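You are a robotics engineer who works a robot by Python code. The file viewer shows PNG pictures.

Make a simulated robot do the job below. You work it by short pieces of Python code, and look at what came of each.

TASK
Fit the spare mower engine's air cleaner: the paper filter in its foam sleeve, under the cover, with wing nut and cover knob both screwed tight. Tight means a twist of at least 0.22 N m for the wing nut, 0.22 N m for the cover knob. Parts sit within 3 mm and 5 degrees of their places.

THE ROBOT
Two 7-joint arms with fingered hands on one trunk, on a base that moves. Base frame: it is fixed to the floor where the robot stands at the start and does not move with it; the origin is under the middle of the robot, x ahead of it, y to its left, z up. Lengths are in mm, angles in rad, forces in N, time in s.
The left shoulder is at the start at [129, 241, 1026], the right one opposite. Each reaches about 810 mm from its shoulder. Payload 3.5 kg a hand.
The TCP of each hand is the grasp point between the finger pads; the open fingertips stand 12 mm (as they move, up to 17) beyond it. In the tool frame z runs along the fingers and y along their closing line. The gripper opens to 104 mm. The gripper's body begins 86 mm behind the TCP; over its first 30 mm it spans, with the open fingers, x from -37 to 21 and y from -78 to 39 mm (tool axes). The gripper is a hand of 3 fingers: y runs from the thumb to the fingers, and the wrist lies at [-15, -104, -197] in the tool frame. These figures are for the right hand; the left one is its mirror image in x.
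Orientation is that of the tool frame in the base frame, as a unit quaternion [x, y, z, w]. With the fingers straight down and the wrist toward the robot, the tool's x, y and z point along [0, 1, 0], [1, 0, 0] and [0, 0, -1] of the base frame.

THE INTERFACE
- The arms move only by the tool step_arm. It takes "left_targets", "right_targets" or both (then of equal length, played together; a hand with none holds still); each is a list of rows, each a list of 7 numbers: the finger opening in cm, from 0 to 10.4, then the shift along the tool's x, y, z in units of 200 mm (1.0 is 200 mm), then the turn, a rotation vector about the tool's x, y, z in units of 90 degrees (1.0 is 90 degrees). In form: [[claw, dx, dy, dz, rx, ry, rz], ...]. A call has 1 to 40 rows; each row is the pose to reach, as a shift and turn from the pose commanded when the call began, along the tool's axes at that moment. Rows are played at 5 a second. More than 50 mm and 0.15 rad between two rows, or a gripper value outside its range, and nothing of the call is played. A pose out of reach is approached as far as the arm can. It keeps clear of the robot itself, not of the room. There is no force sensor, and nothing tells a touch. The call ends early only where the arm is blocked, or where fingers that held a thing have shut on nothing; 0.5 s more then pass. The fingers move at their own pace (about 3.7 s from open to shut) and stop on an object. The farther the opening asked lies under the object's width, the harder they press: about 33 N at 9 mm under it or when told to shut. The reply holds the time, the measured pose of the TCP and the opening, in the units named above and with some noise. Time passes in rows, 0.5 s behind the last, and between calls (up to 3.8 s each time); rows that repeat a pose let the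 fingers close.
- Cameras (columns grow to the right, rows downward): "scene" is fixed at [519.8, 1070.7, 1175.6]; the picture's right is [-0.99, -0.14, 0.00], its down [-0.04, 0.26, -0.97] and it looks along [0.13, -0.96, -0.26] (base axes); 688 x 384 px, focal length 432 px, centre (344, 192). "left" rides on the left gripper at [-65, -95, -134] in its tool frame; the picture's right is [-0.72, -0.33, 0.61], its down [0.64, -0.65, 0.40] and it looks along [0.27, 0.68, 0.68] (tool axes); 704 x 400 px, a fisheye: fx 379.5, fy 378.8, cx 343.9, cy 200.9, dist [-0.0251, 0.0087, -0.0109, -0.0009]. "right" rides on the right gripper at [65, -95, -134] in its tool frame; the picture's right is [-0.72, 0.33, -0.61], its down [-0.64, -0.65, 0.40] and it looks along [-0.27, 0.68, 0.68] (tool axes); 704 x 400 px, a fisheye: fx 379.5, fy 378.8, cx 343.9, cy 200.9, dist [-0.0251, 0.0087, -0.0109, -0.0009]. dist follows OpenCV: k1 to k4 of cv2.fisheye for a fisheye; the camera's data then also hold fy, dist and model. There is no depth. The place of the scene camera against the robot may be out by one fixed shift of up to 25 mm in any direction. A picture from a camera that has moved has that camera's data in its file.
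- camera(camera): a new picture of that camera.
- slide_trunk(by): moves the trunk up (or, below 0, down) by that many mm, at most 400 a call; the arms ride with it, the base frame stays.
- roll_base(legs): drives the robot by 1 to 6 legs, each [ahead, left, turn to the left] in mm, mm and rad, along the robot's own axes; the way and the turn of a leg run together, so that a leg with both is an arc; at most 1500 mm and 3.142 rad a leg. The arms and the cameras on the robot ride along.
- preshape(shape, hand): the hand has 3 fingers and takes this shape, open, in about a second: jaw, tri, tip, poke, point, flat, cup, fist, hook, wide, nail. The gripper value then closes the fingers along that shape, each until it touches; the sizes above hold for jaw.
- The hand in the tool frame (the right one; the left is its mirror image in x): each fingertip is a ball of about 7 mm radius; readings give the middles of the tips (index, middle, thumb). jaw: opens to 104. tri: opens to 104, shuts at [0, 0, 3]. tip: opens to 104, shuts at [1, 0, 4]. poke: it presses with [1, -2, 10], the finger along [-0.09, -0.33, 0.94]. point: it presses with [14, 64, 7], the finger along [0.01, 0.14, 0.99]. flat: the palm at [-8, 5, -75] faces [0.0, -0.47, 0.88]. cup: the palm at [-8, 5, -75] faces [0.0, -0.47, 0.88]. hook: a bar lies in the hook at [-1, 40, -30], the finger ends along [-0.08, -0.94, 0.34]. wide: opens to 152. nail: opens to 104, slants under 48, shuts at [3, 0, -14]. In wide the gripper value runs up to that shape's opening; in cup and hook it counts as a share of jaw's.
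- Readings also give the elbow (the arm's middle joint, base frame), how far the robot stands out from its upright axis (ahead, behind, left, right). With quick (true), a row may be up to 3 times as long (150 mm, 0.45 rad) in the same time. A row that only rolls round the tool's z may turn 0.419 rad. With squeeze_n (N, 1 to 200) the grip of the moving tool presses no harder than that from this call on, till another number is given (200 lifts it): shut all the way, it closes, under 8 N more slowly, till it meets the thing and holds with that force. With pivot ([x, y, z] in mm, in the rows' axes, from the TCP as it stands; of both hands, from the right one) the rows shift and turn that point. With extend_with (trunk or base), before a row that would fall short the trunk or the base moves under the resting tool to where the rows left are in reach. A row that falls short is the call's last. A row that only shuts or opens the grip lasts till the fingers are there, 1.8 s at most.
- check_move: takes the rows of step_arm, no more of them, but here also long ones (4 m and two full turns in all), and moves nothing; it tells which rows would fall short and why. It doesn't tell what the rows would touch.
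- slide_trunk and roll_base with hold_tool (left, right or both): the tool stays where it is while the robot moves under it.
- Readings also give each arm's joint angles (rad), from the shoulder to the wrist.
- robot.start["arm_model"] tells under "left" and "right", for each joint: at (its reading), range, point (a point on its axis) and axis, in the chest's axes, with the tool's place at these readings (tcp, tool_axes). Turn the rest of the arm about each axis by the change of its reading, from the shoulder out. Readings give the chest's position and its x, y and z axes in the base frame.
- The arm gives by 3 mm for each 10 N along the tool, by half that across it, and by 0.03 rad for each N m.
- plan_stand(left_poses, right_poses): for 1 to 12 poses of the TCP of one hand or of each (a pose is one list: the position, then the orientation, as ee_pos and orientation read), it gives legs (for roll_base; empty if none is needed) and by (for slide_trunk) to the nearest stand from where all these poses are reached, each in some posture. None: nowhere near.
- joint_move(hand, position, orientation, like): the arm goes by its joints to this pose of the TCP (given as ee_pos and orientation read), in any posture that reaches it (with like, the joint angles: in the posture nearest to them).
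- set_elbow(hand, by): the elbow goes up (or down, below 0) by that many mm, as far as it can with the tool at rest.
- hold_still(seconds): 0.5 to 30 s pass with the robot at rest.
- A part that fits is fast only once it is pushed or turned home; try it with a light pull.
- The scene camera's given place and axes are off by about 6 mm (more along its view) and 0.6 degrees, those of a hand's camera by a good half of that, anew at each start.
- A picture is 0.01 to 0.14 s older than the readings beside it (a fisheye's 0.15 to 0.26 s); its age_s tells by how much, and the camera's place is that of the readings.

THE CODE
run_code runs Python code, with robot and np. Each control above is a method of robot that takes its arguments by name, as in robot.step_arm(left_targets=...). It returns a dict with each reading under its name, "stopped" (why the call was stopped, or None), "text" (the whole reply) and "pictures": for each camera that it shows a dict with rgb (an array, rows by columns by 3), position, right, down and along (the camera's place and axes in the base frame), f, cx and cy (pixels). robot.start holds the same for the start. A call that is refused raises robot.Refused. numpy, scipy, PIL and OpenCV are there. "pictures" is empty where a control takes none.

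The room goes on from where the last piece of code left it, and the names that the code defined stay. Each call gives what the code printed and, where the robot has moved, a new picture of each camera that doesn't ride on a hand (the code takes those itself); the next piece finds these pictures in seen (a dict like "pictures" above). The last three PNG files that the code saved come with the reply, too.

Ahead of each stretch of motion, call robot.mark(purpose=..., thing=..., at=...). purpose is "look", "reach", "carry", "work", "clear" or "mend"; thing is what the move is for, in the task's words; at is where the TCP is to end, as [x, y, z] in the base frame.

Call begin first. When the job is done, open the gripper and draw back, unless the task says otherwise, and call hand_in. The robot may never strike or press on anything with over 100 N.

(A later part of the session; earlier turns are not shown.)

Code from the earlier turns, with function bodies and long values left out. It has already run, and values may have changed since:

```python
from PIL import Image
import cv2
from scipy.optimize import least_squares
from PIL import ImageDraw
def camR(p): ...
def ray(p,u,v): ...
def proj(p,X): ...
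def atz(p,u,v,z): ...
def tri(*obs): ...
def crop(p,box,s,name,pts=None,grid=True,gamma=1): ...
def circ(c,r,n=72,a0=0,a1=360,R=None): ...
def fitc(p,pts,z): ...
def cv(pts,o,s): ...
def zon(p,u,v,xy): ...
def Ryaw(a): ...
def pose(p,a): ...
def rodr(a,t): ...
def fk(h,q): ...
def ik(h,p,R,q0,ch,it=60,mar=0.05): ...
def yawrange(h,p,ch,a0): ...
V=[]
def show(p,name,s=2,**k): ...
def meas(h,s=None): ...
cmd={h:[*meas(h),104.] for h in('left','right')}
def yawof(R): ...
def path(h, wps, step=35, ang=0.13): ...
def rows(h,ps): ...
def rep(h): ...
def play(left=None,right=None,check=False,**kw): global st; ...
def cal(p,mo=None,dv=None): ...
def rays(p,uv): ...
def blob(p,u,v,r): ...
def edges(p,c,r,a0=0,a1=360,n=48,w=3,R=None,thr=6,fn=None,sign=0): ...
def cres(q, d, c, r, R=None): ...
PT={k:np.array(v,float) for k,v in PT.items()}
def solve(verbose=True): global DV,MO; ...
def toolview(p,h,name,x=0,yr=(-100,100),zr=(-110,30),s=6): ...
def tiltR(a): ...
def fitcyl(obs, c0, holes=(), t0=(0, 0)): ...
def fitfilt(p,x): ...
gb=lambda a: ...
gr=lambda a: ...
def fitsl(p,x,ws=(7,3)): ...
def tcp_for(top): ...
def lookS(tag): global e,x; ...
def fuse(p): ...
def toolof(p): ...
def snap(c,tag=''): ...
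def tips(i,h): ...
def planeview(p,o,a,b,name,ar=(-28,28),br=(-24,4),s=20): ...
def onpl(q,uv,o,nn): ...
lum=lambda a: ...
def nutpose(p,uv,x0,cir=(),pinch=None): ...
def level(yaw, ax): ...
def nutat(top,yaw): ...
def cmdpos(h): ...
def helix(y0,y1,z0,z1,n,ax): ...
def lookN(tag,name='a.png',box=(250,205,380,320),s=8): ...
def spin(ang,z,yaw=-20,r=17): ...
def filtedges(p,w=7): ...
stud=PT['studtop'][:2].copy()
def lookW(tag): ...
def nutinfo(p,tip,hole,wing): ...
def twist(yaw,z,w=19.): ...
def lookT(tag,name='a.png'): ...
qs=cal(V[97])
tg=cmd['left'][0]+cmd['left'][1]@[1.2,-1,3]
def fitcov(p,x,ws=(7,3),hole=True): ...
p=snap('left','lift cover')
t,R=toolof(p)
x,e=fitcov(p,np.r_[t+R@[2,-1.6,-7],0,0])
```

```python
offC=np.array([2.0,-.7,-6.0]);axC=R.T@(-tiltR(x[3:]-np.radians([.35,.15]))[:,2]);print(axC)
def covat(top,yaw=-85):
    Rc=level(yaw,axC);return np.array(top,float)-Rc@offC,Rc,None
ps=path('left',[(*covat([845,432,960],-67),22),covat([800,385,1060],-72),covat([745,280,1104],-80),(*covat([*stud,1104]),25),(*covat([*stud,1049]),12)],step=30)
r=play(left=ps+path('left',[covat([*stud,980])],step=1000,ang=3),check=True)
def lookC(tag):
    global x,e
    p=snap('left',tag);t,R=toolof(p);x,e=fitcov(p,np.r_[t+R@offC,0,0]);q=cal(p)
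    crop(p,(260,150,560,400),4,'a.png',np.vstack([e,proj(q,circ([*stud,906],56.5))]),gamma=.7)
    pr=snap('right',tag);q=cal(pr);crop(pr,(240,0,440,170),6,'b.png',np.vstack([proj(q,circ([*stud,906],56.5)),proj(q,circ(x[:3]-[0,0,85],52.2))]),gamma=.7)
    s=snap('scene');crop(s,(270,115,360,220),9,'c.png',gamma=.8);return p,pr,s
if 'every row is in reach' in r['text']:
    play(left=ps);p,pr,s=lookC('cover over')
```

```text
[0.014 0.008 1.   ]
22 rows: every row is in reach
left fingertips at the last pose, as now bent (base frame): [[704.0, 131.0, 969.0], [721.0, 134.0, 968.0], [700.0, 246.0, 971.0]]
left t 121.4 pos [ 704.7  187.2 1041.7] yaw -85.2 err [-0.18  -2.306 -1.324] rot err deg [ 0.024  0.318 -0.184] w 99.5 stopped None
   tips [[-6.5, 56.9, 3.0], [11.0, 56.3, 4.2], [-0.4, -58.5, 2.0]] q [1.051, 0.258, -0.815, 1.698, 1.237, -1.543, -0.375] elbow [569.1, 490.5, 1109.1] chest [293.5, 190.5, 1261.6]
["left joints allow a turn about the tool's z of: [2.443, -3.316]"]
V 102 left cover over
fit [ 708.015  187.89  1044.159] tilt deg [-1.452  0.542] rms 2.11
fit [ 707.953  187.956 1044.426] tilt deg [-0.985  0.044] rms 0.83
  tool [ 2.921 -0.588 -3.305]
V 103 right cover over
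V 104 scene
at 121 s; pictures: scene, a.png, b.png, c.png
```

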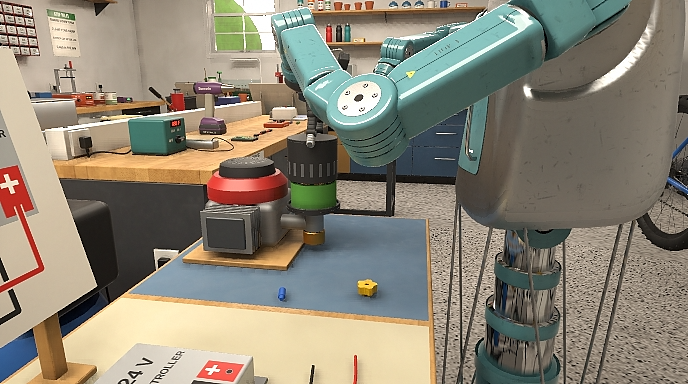

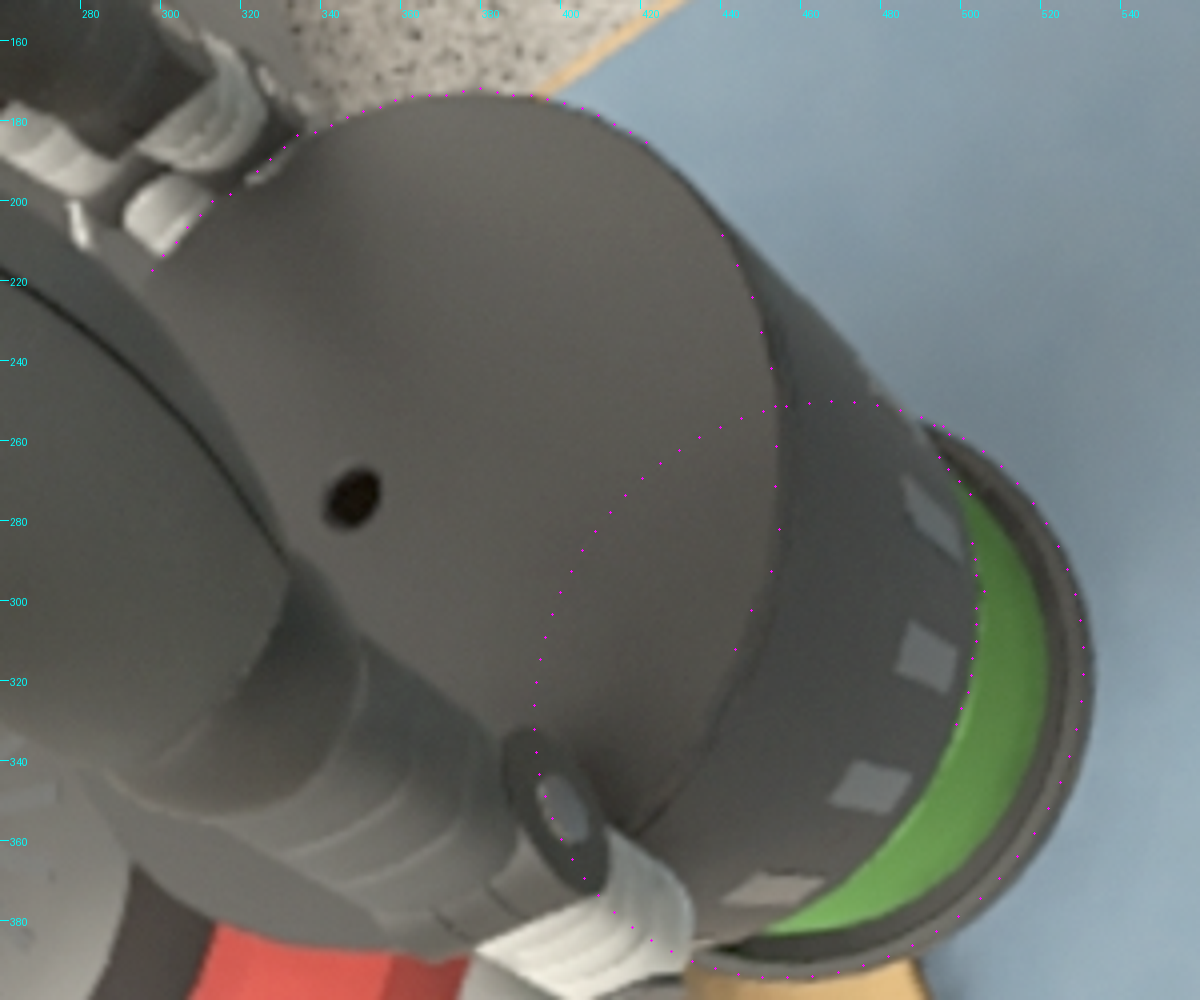

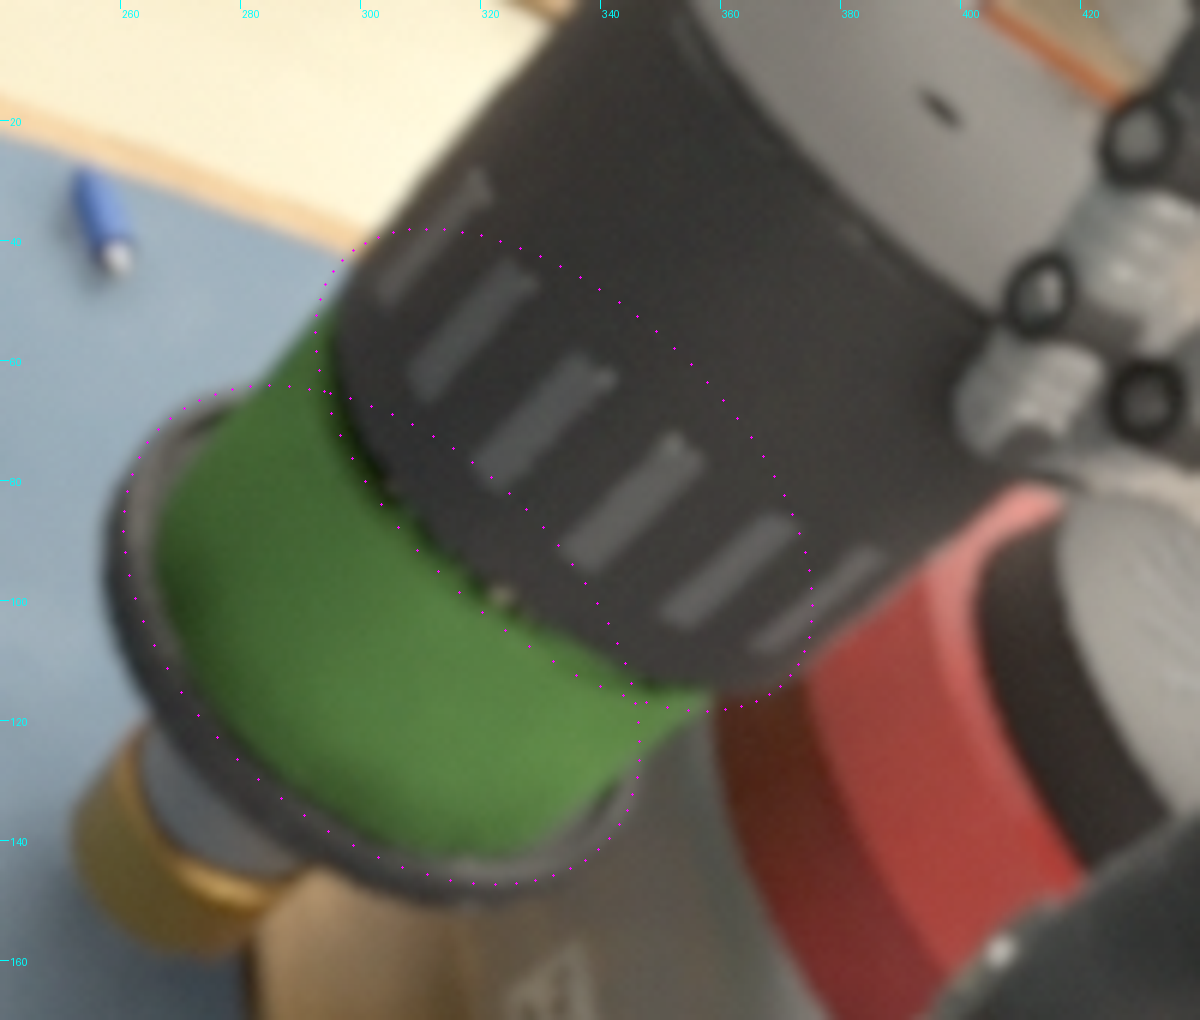

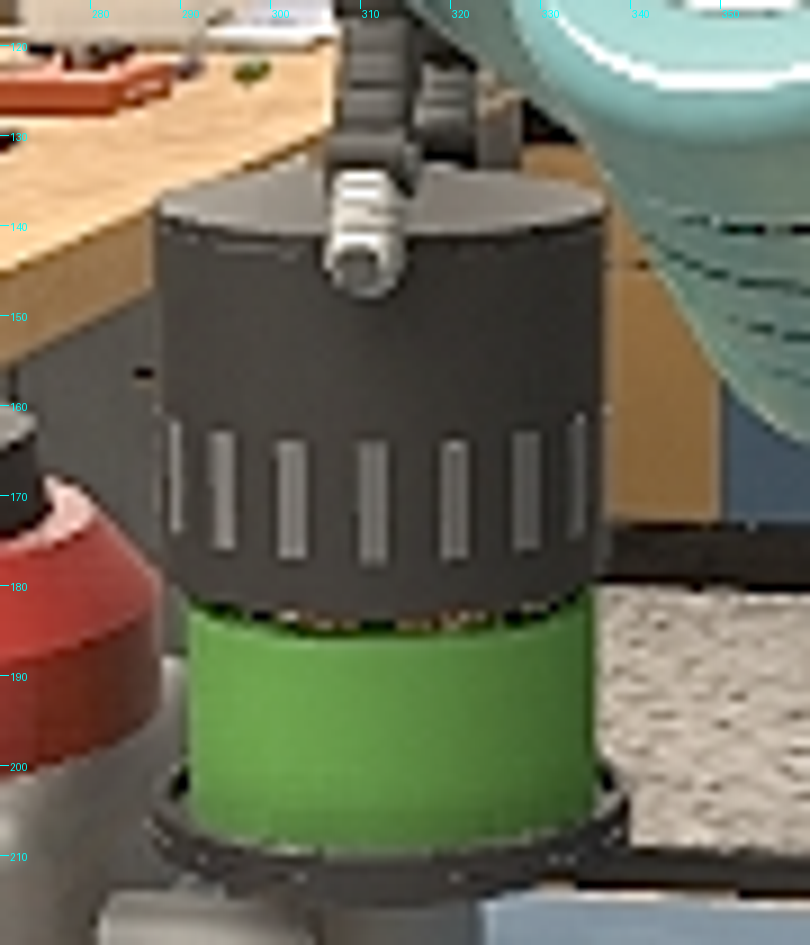

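```python
def fit3(p,pr,s,x,holeL=True):
    t,Rt=toolof(p);ya=yawof(Rt)+65
    for w in (5,3):
        R=tiltR(x[3:]);b=x[:3]-84.5*R[:,2]
        O=[(p,edges(p,x[:3],51.5,ya+218,ya+300,w=w,n=24,R=R,thr=5),0,51.5),(p,edges(p,b,52.2,ya+125,ya+195,w=w,n=20,R=R,thr=6,fn=gr,sign=1),-84.5,52.2),
           (pr,edges(pr,b,52.2,170,300,w=w,n=30,R=R,thr=5,fn=gr,sign=1),-84.5,52.2),(pr,edges(pr,x[:3],51.5,190,255,w=w,n=16,R=R,thr=8,sign=-1),0,51.5),
           (s,edges(s,x[:3],51.5,0,180,w=2,n=24,R=R,thr=20,sign=-1),0,51.5)]
        H=[(p,np.array(blob(p,*proj(cal(p),x[:3])[0],14))-[0,1]),(pr,np.array(blob(pr,*proj(cal(pr),x[:3])[0],7)))] if holeL else []
        x=fitcyl([o for o in O if len(o[1])],x[:3],H,x[3:])
    print('bottom',x[:3]-84.5*tiltR(x[3:])[:,2],[len(o[1]) for o in O],'tool',Rt.T@(x[:3]-t))
    if H: print('hole tri',tri(*[(cal(a),*u) for a,u in H]))
    return x,O
x,O=fit3(p,pr,s,x);print(stud)
crop(pr,(240,0,440,170),6,'b.png',np.vstack([O[2][1],O[3][1]]),gamma=.7)
q=cal(s);print(proj(q,[x[:3],[*stud,x[2]],x[:3]-84.5*tiltR(x[3:])[:,2],[*stud,955],[*stud,906]]))
```

```text
fit [ 707.031  190.34  1046.597] tilt deg [-1.879 -0.833] rms 1.23
fit [ 707.026  190.839 1046.766] tilt deg [-2.425 -0.667] rms 1.16
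bottom [708.01  187.263 962.348] [23, 20, 25, 14, 20] tool [ 2.201 -3.562 -5.604]
hole tri (array([ 707.374,  189.465, 1048.071]), [1.3, 1.3])
[706.9   190.337]
[[311.979 136.426]
 [312.09  136.394]
 [312.704 176.361]
 [312.998 180.117]
 [313.464 202.541]]
at 121 s; pictures: b.png
```

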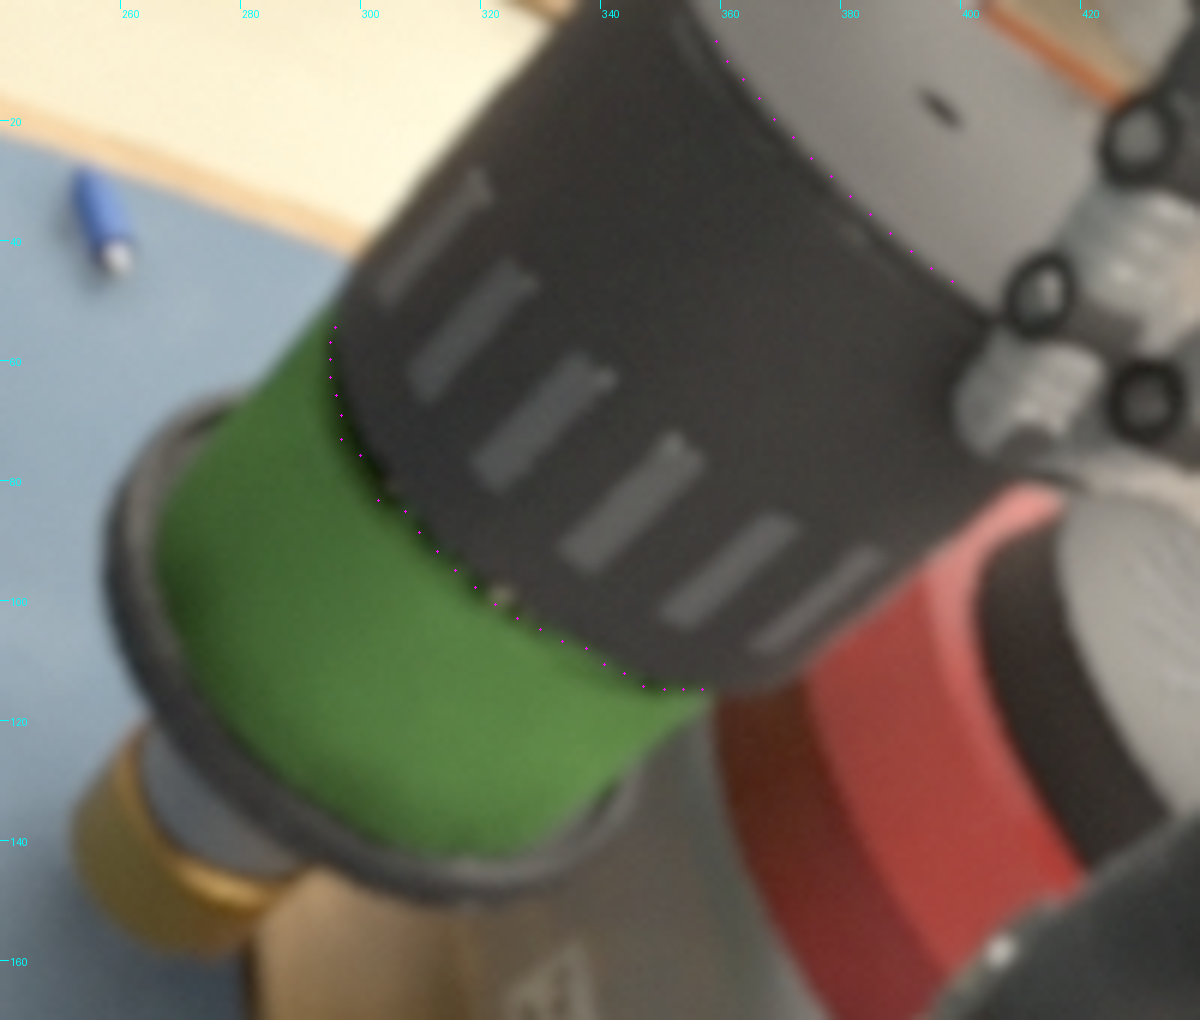

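```python
Rc=tiltR(np.radians([1.0,.4]))@cmd['left'][1];c0=cmd['left'][0]+[-.5,1,0]
play(left=path('left',[(c0+[0,0,-2],Rc,None),(c0+[0,0,-17],Rc,None,3)]))
h0=blob(p,348,274.5,14);p,pr,s=lookC('cover on sleeve');print(h0,blob(p,348,274.5,14))
```

```text
left t 123.1 pos [ 705.3  188.8 1025. ] yaw -85.1 err [ 0.92  -1.706 -1.024] rot err deg [ 0.055 -0.037 -0.078] w 99.2 stopped None
   tips [[-6.5, 56.9, 3.0], [11.0, 56.3, 4.2], [-0.4, -58.5, 2.0]] q [1.03, 0.262, -0.836, 1.688, 1.218, -1.527, -0.391] elbow [563.6, 489.9, 1102.5] chest [293.4, 190.5, 1261.6]
["left joints allow a turn about the tool's z of: [2.443, -3.316]"]
V 105 left cover on sleeve
fit [ 708.494  190.639 1027.391] tilt deg [-1.38   0.426] rms 2.83
fit [ 708.405  190.661 1027.561] tilt deg [-0.953  0.163] rms 0.69
  tool [ 3.202 -1.27  -2.625]
V 106 right cover on sleeve
V 107 scene 
(np.float64(348.35215441179923), np.float64(274.86101852314624)) (np.float64(349.70720882909035), np.float64(276.99050332250437))
at 123 s; pictures: scene, a.png, b.png, c.png
```

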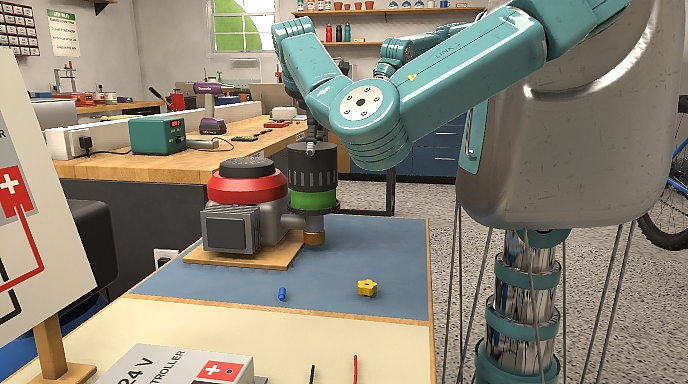

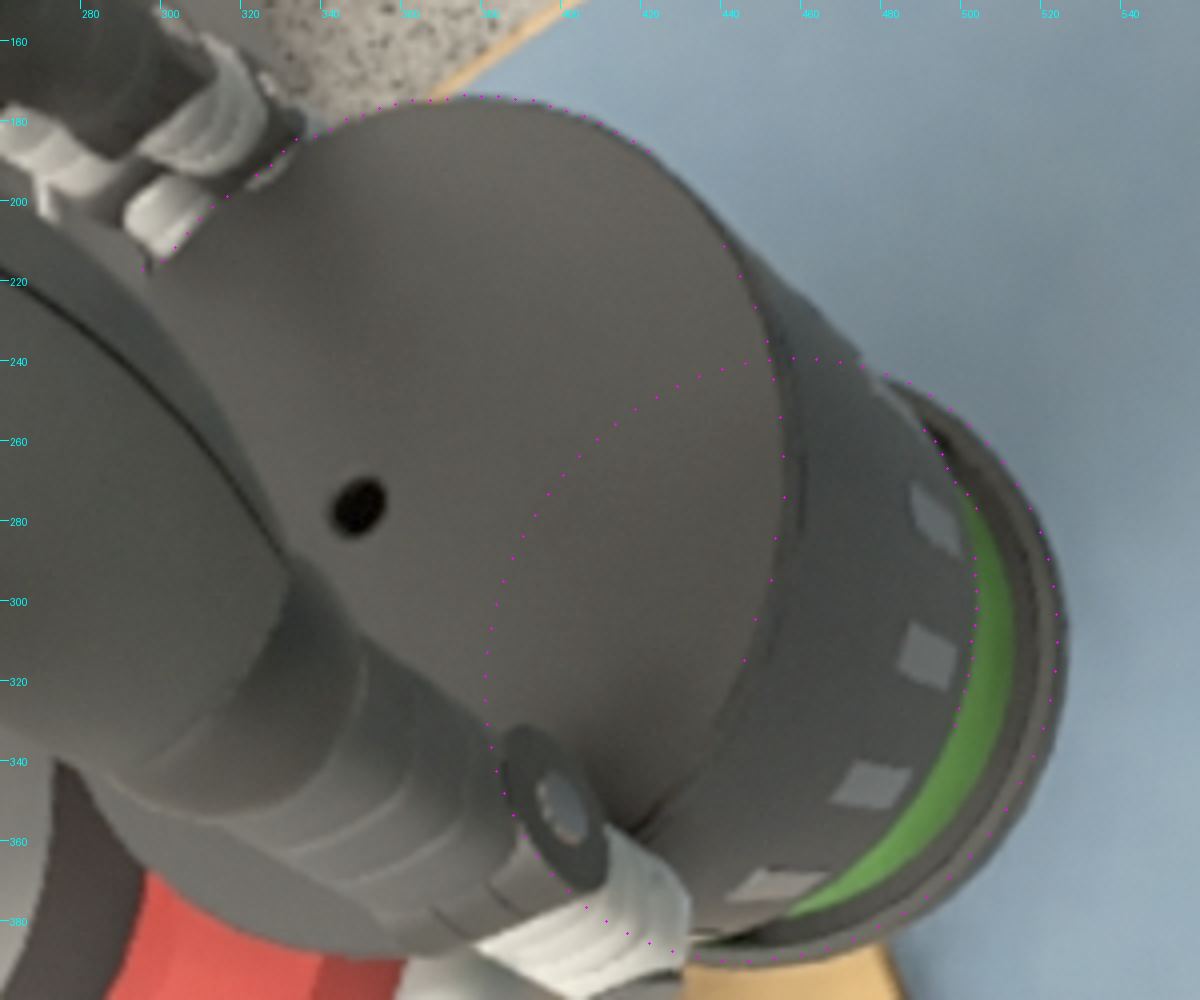

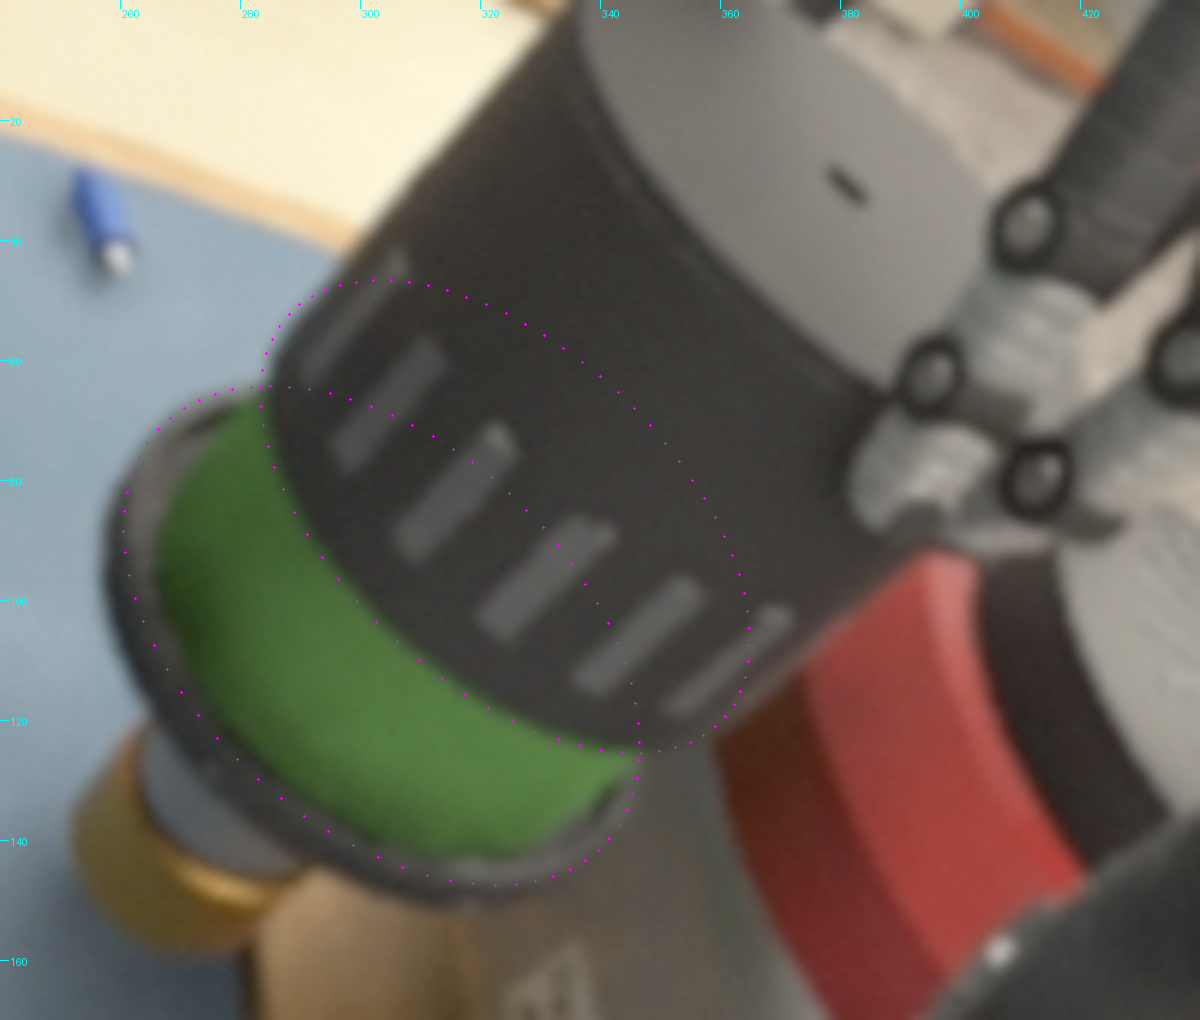

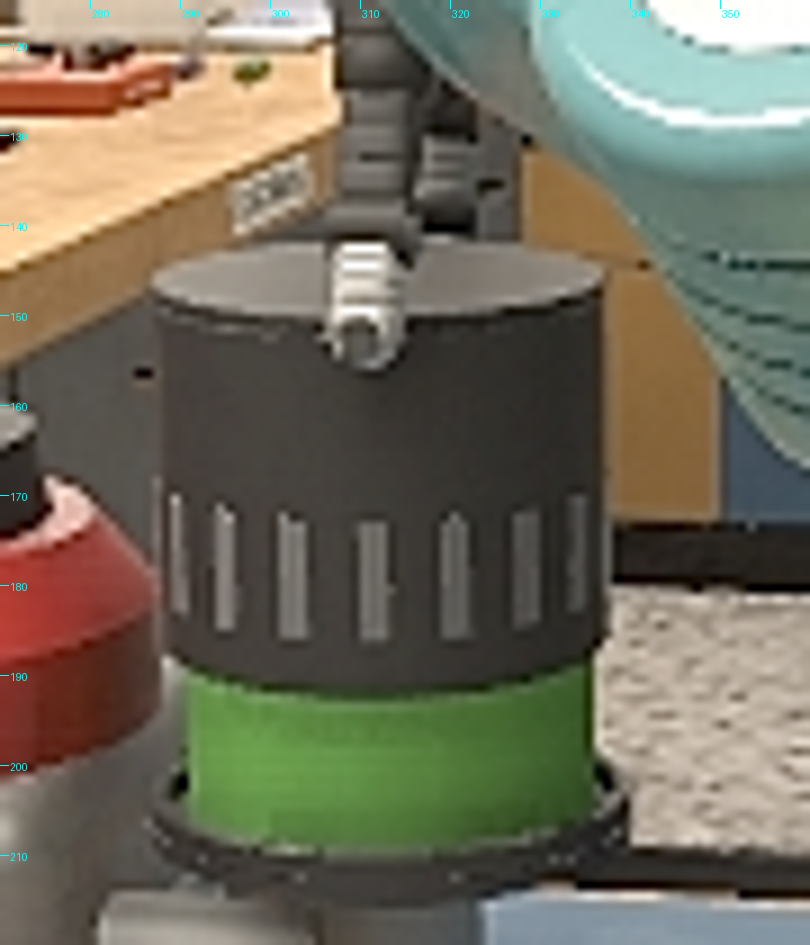

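```python
x,O=fit3(p,pr,s,x)
hh=tri((cal(p),*blob(p,349.7,277,14)),(cal(pr),*blob(pr,381,31,7)))[0]
d=stud-(hh[:2]+x[:2])/2;print(hh,d)
if np.linalg.norm(d)<4:
    c0=cmd['left'][0]+[*d,0]
    play(left=path('left',[(c0+[0,0,-6],None,None),(c0+[0,0,-21],None,None,5),(c0+[0,0,-33],None,None,3)]))
    p=snap('left','cover thru');crop(p,(260,150,560,400),4,'a.png',gamma=.7)
    pr=snap('right');crop(pr,(240,0,440,170),6,'b.png',gamma=.7);crop(snap('scene'),(270,115,360,220),9,'c.png',gamma=.8)
```

```text
fit [ 708.073  191.227 1028.028] tilt deg [-1.14  -0.119] rms 0.39
fit [ 708.113  191.186 1027.985] tilt deg [-1.084 -0.101] rms 0.44
bottom [708.262 189.589 943.5  ] [24, 19, 27, 16, 24] tool [ 2.949 -1.83  -3.028]
hole tri (array([ 708.399,  191.012, 1027.887]), [0.3, 0.3])
[ 708.682  191.343 1027.701] [-1.498 -0.927]
left t 125.2 pos [703.1 189.1 992.1] yaw -85.1 err [ 0.218 -0.478 -0.924] rot err deg [ 0.279  0.088 -0.079] w 98.1 stopped None
   tips [[-6.3, 55.0, 4.2], [10.9, 54.7, 3.7], [-0.4, -58.5, 2.0]] q [0.972, 0.272, -0.862, 1.674, 1.18, -1.473, -0.431] elbow [555.1, 492.1, 1087.8] chest [293.4, 190.5, 1261.6]
["left joints allow a turn about the tool's z of: [2.443, -1.571]"]
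V 108 left cover thru
V 109 right 
V 110 scene
at 125 s; pictures: scene, a.png, b.png, c.png
```

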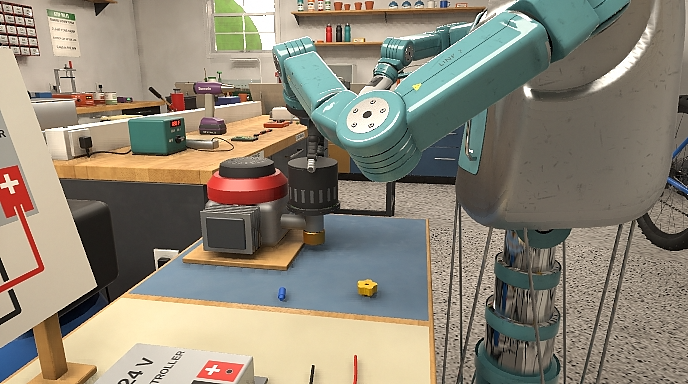

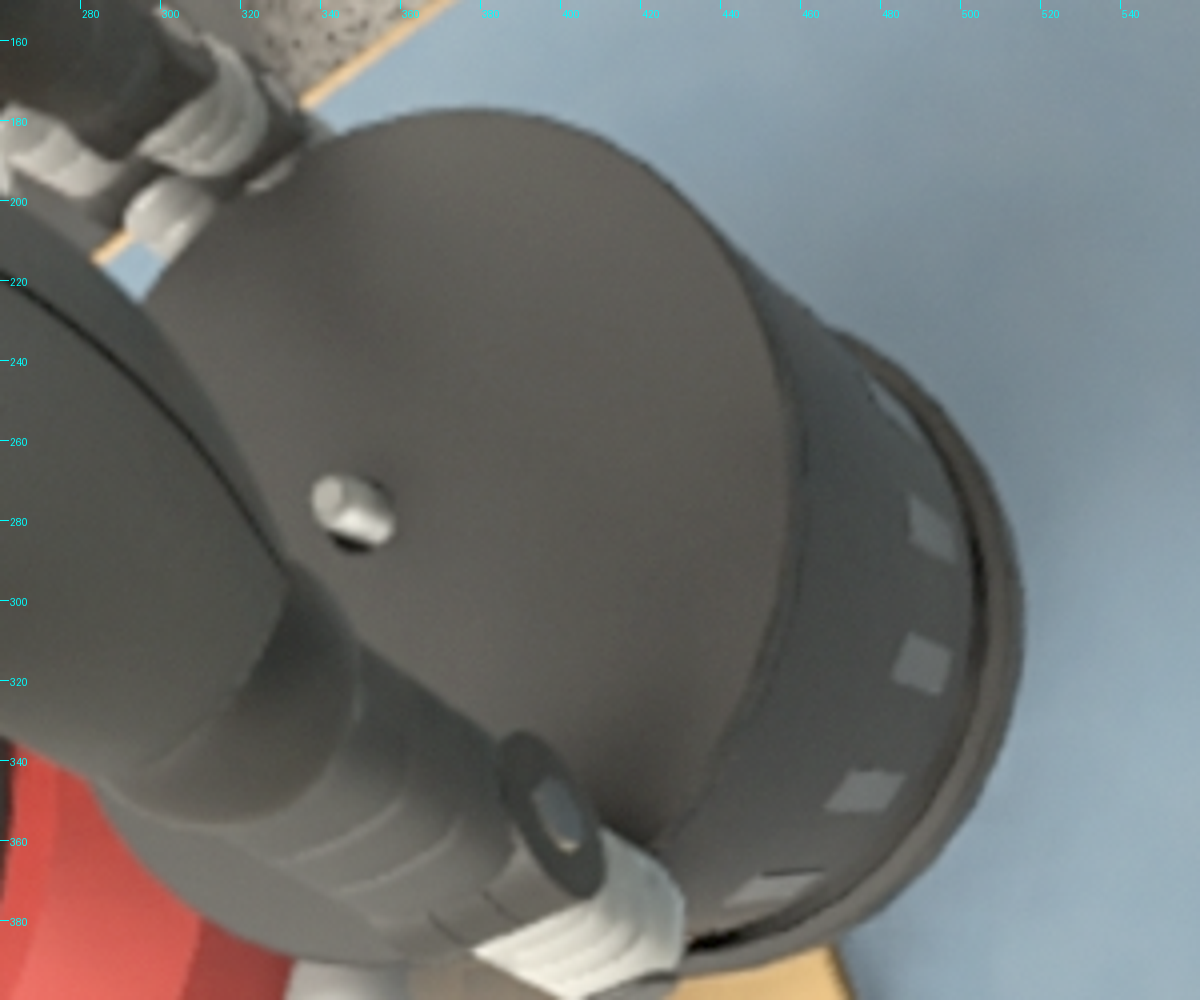

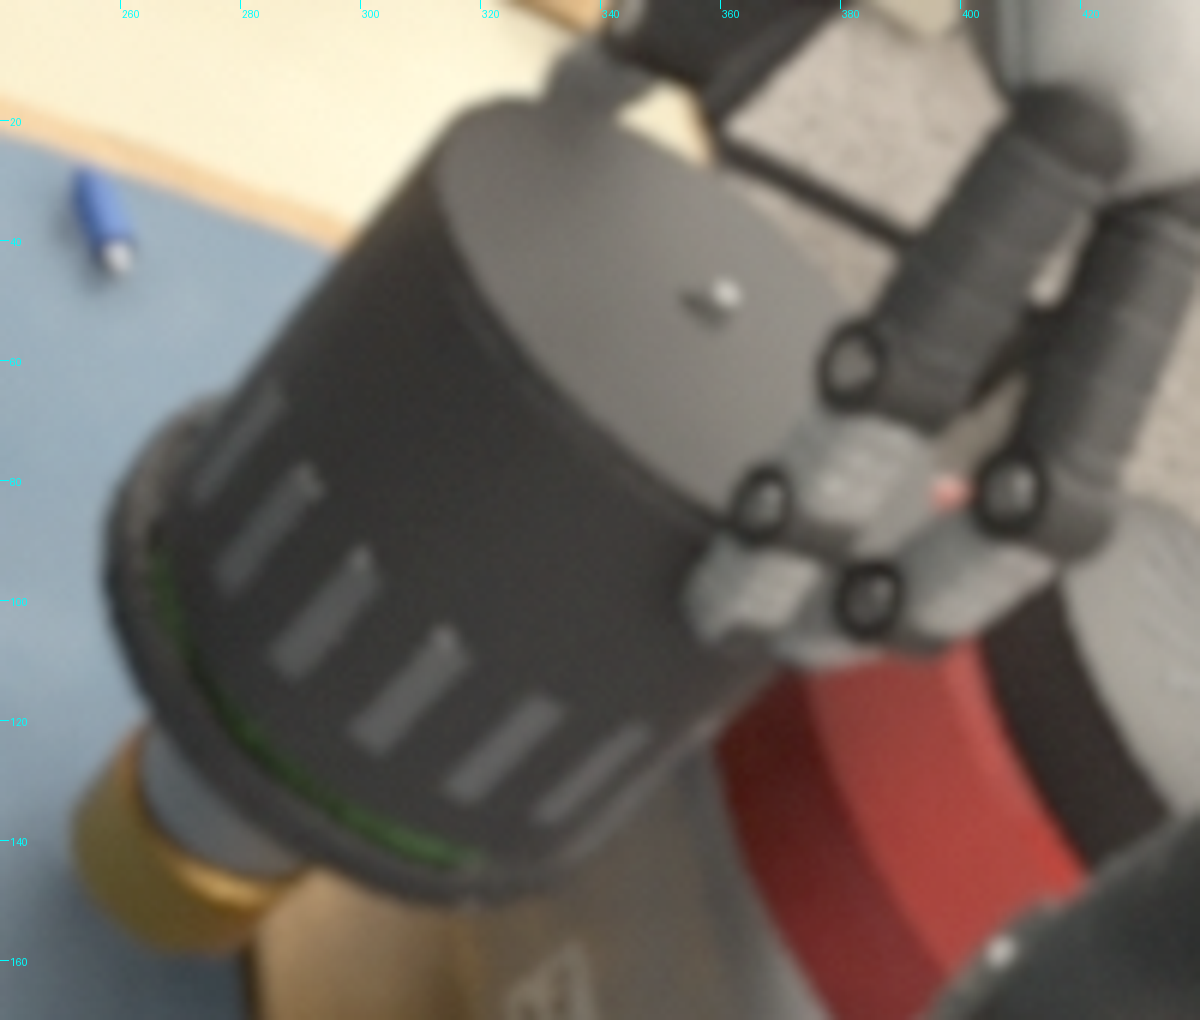

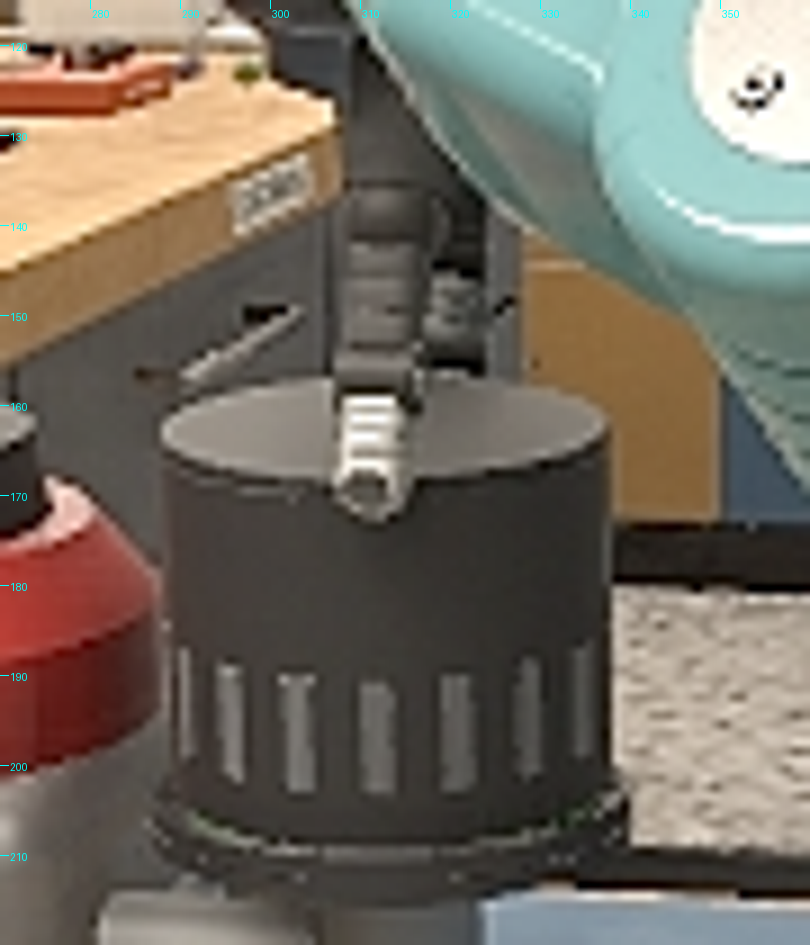

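```python
robot.mark(purpose='work',thing='cover',at=list(map(float,cmd['left'][0]+[-.3,0,-12])))
play(left=path('left',[(cmd['left'][0]+[-.3,0,-12],None,None,2.4)]))
p=snap('left','cover home');crop(p,(260,150,560,400),4,'a.png',gamma=.7)
pr=snap('right');crop(pr,(240,0,440,170),6,'b.png',gamma=.7);crop(snap('scene'),(270,115,360,220),9,'c.png',gamma=.8)
```

```text
left t 126.7 pos [702.6 187.2 986. ] yaw -85.1 err [ 0.018 -2.378  4.976] rot err deg [-0.055 -0.156 -0.078] w 100.6 stopped None
   tips [[-5.0, 55.1, 3.9], [11.2, 54.2, 3.6], [-0.4, -58.5, 2.0]] q [0.958, 0.276, -0.866, 1.672, 1.171, -1.456, -0.443] elbow [548.2, 494.2, 1086.1] chest [291.7, 193.0, 1261.6]
["left joints allow a turn about the tool's z of: [2.443, -1.571]"]
V 111 left cover home
V 112 right 
V 113 scene
at 127 s; pictures: scene, a.png, b.png, c.png
```

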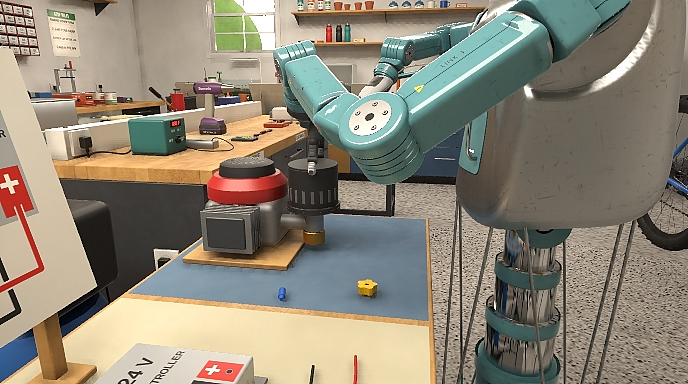

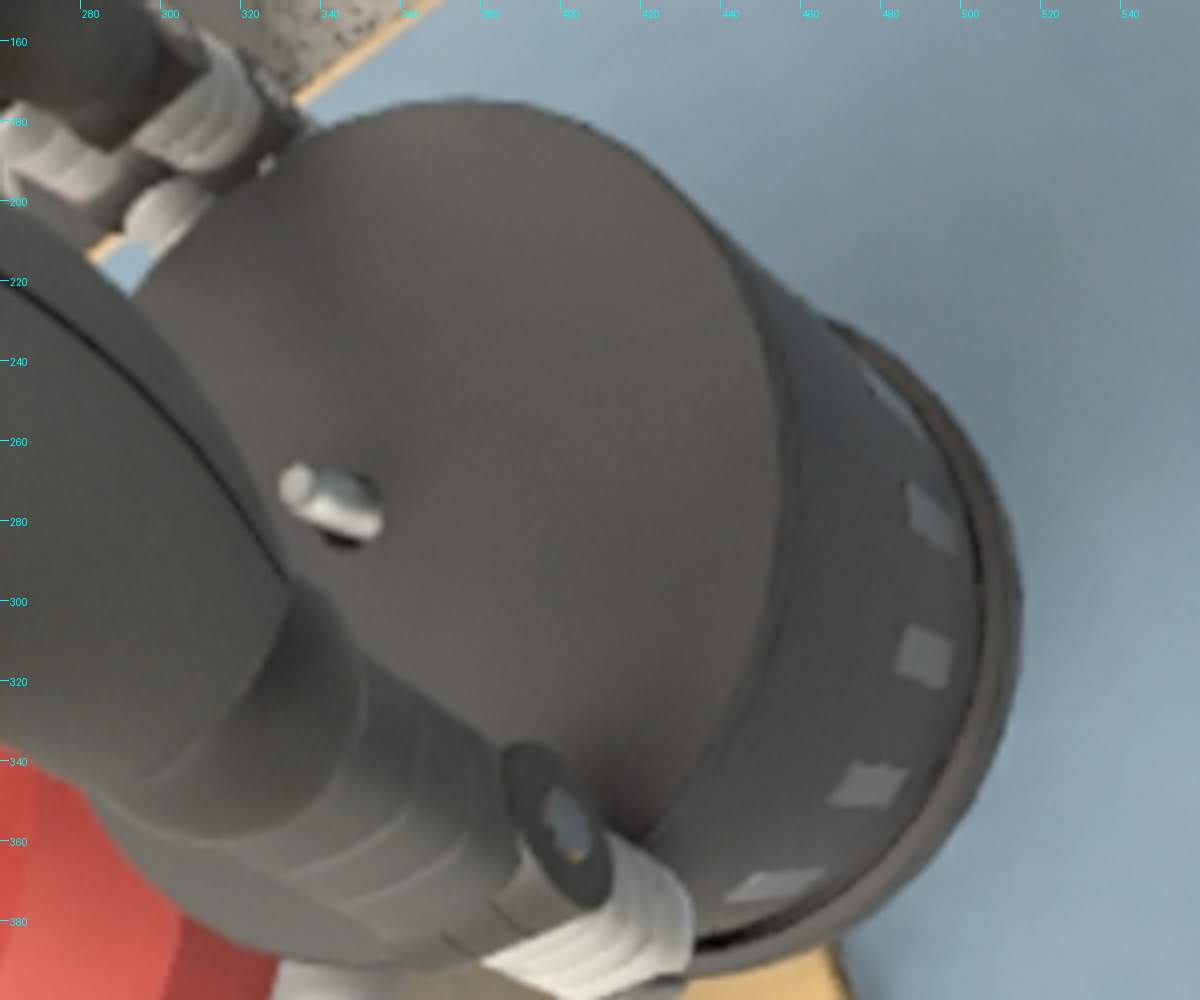

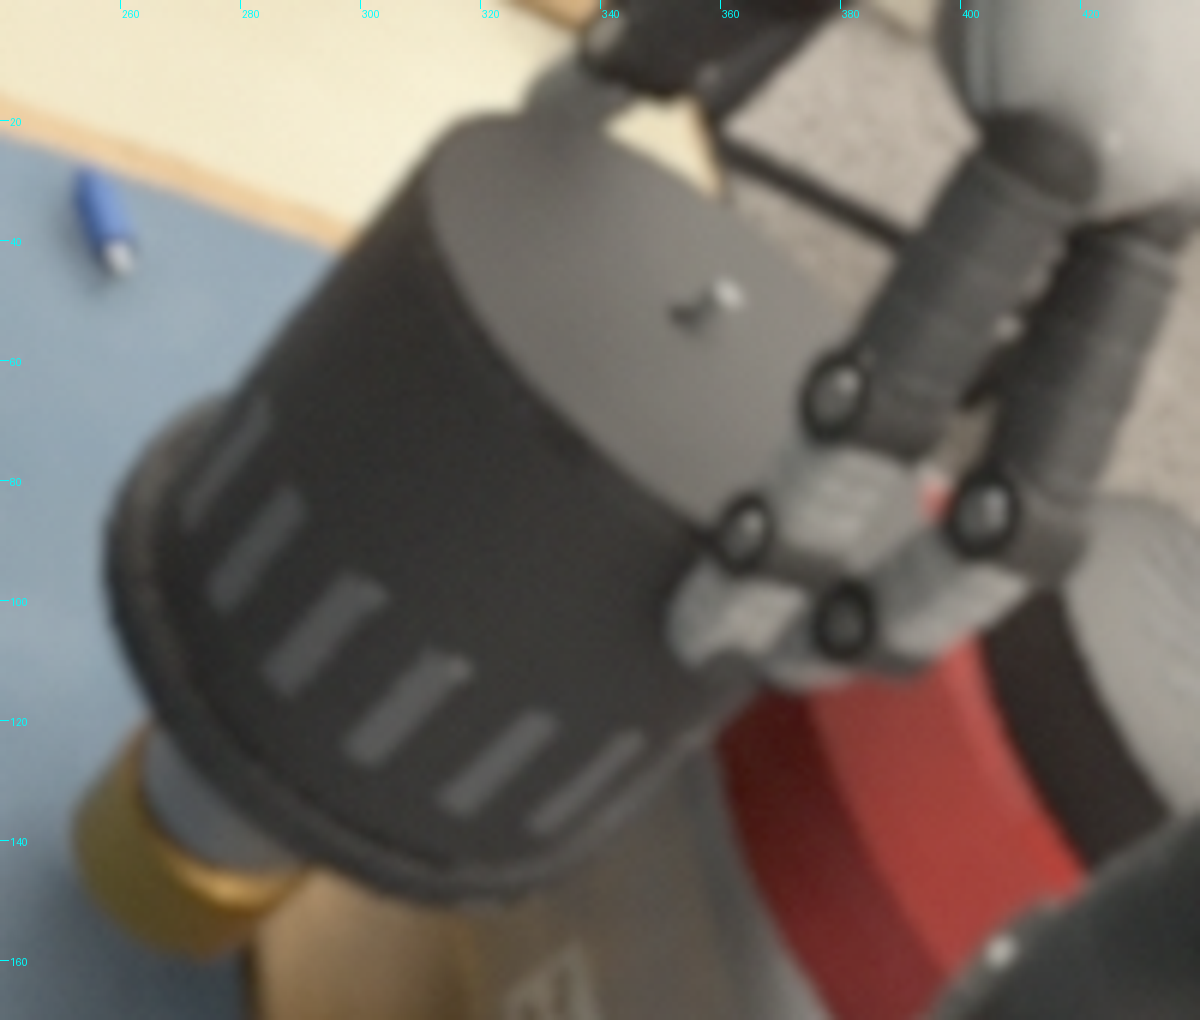

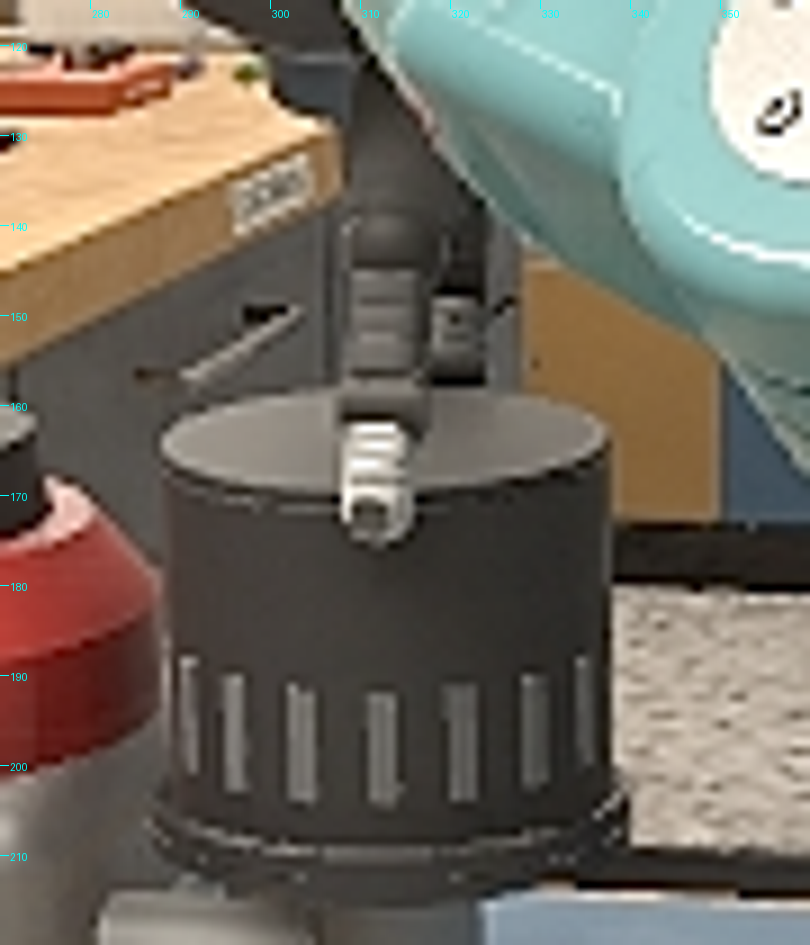

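```python
def polar(p,z,name,r0=44,r1=62,a0=0,a1=360,c=None,g=.55):
    q=cal(p);rr,aa=np.mgrid[r0:r1:1/22,a0:a1:(a1-a0)/1400];c=stud if c is None else c
    uv=proj(q,np.c_[c[0]+(rr*np.cos(np.radians(aa))).ravel(),c[1]+(rr*np.sin(np.radians(aa))).ravel(),np.full(rr.size,z)])
    im=cv2.remap(p['rgb'],(uv[:,0]-.5).reshape(rr.shape).astype('f4'),(uv[:,1]-.5).reshape(rr.shape).astype('f4'),cv2.INTER_CUBIC)
    im=Image.fromarray(np.clip(im*2.2,0,255).astype('u1'));d=ImageDraw.Draw(im)
    for a in range(a0,a1,10): d.text(((a-a0)*1400/(a1-a0),0),str(a),fill='red')
    for r in range(r0,r1,2): d.text((0,(r-r0)*22-5),str(r),fill='red');d.line([15,(r-r0)*22,30,(r-r0)*22],fill='red')
    im.save(name)
polar(V[111],906,'a.png',a0=60,a1=240);polar(V[112],906,'b.png',a0=120,a1=320);polar(V[41],906,'c.png',a0=60,a1=240)
p,pr,s=V[111],V[112],V[113];x=np.r_[stud,990,0,0]
for w in (5,3):
    R=tiltR(x[3:]);b=x[:3]-84.5*R[:,2]
    x=fitcyl([(p,edges(p,x[:3],51.5,198,280,w=w,n=24,R=R,thr=5),0,51.5),(pr,edges(pr,x[:3],51.5,150,255,w=w,n=24,R=R,thr=8,sign=-1),0,51.5),(s,edges(s,x[:3],51.5,0,360,w=2,n=48,R=R,thr=20,sign=-1),0,51.5)],x[:3],[(p,np.array([347.2,277.5])),(pr,np.array([354.6,52.7]))],x[3:])
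```

```text
fit [706.548 190.894 991.001] tilt deg [-1.939  0.238] rms 0.51
fit [706.721 190.716 990.932] tilt deg [-2.06   0.243] rms 0.59
at 127 s; pictures: a.png, b.png, c.png
```

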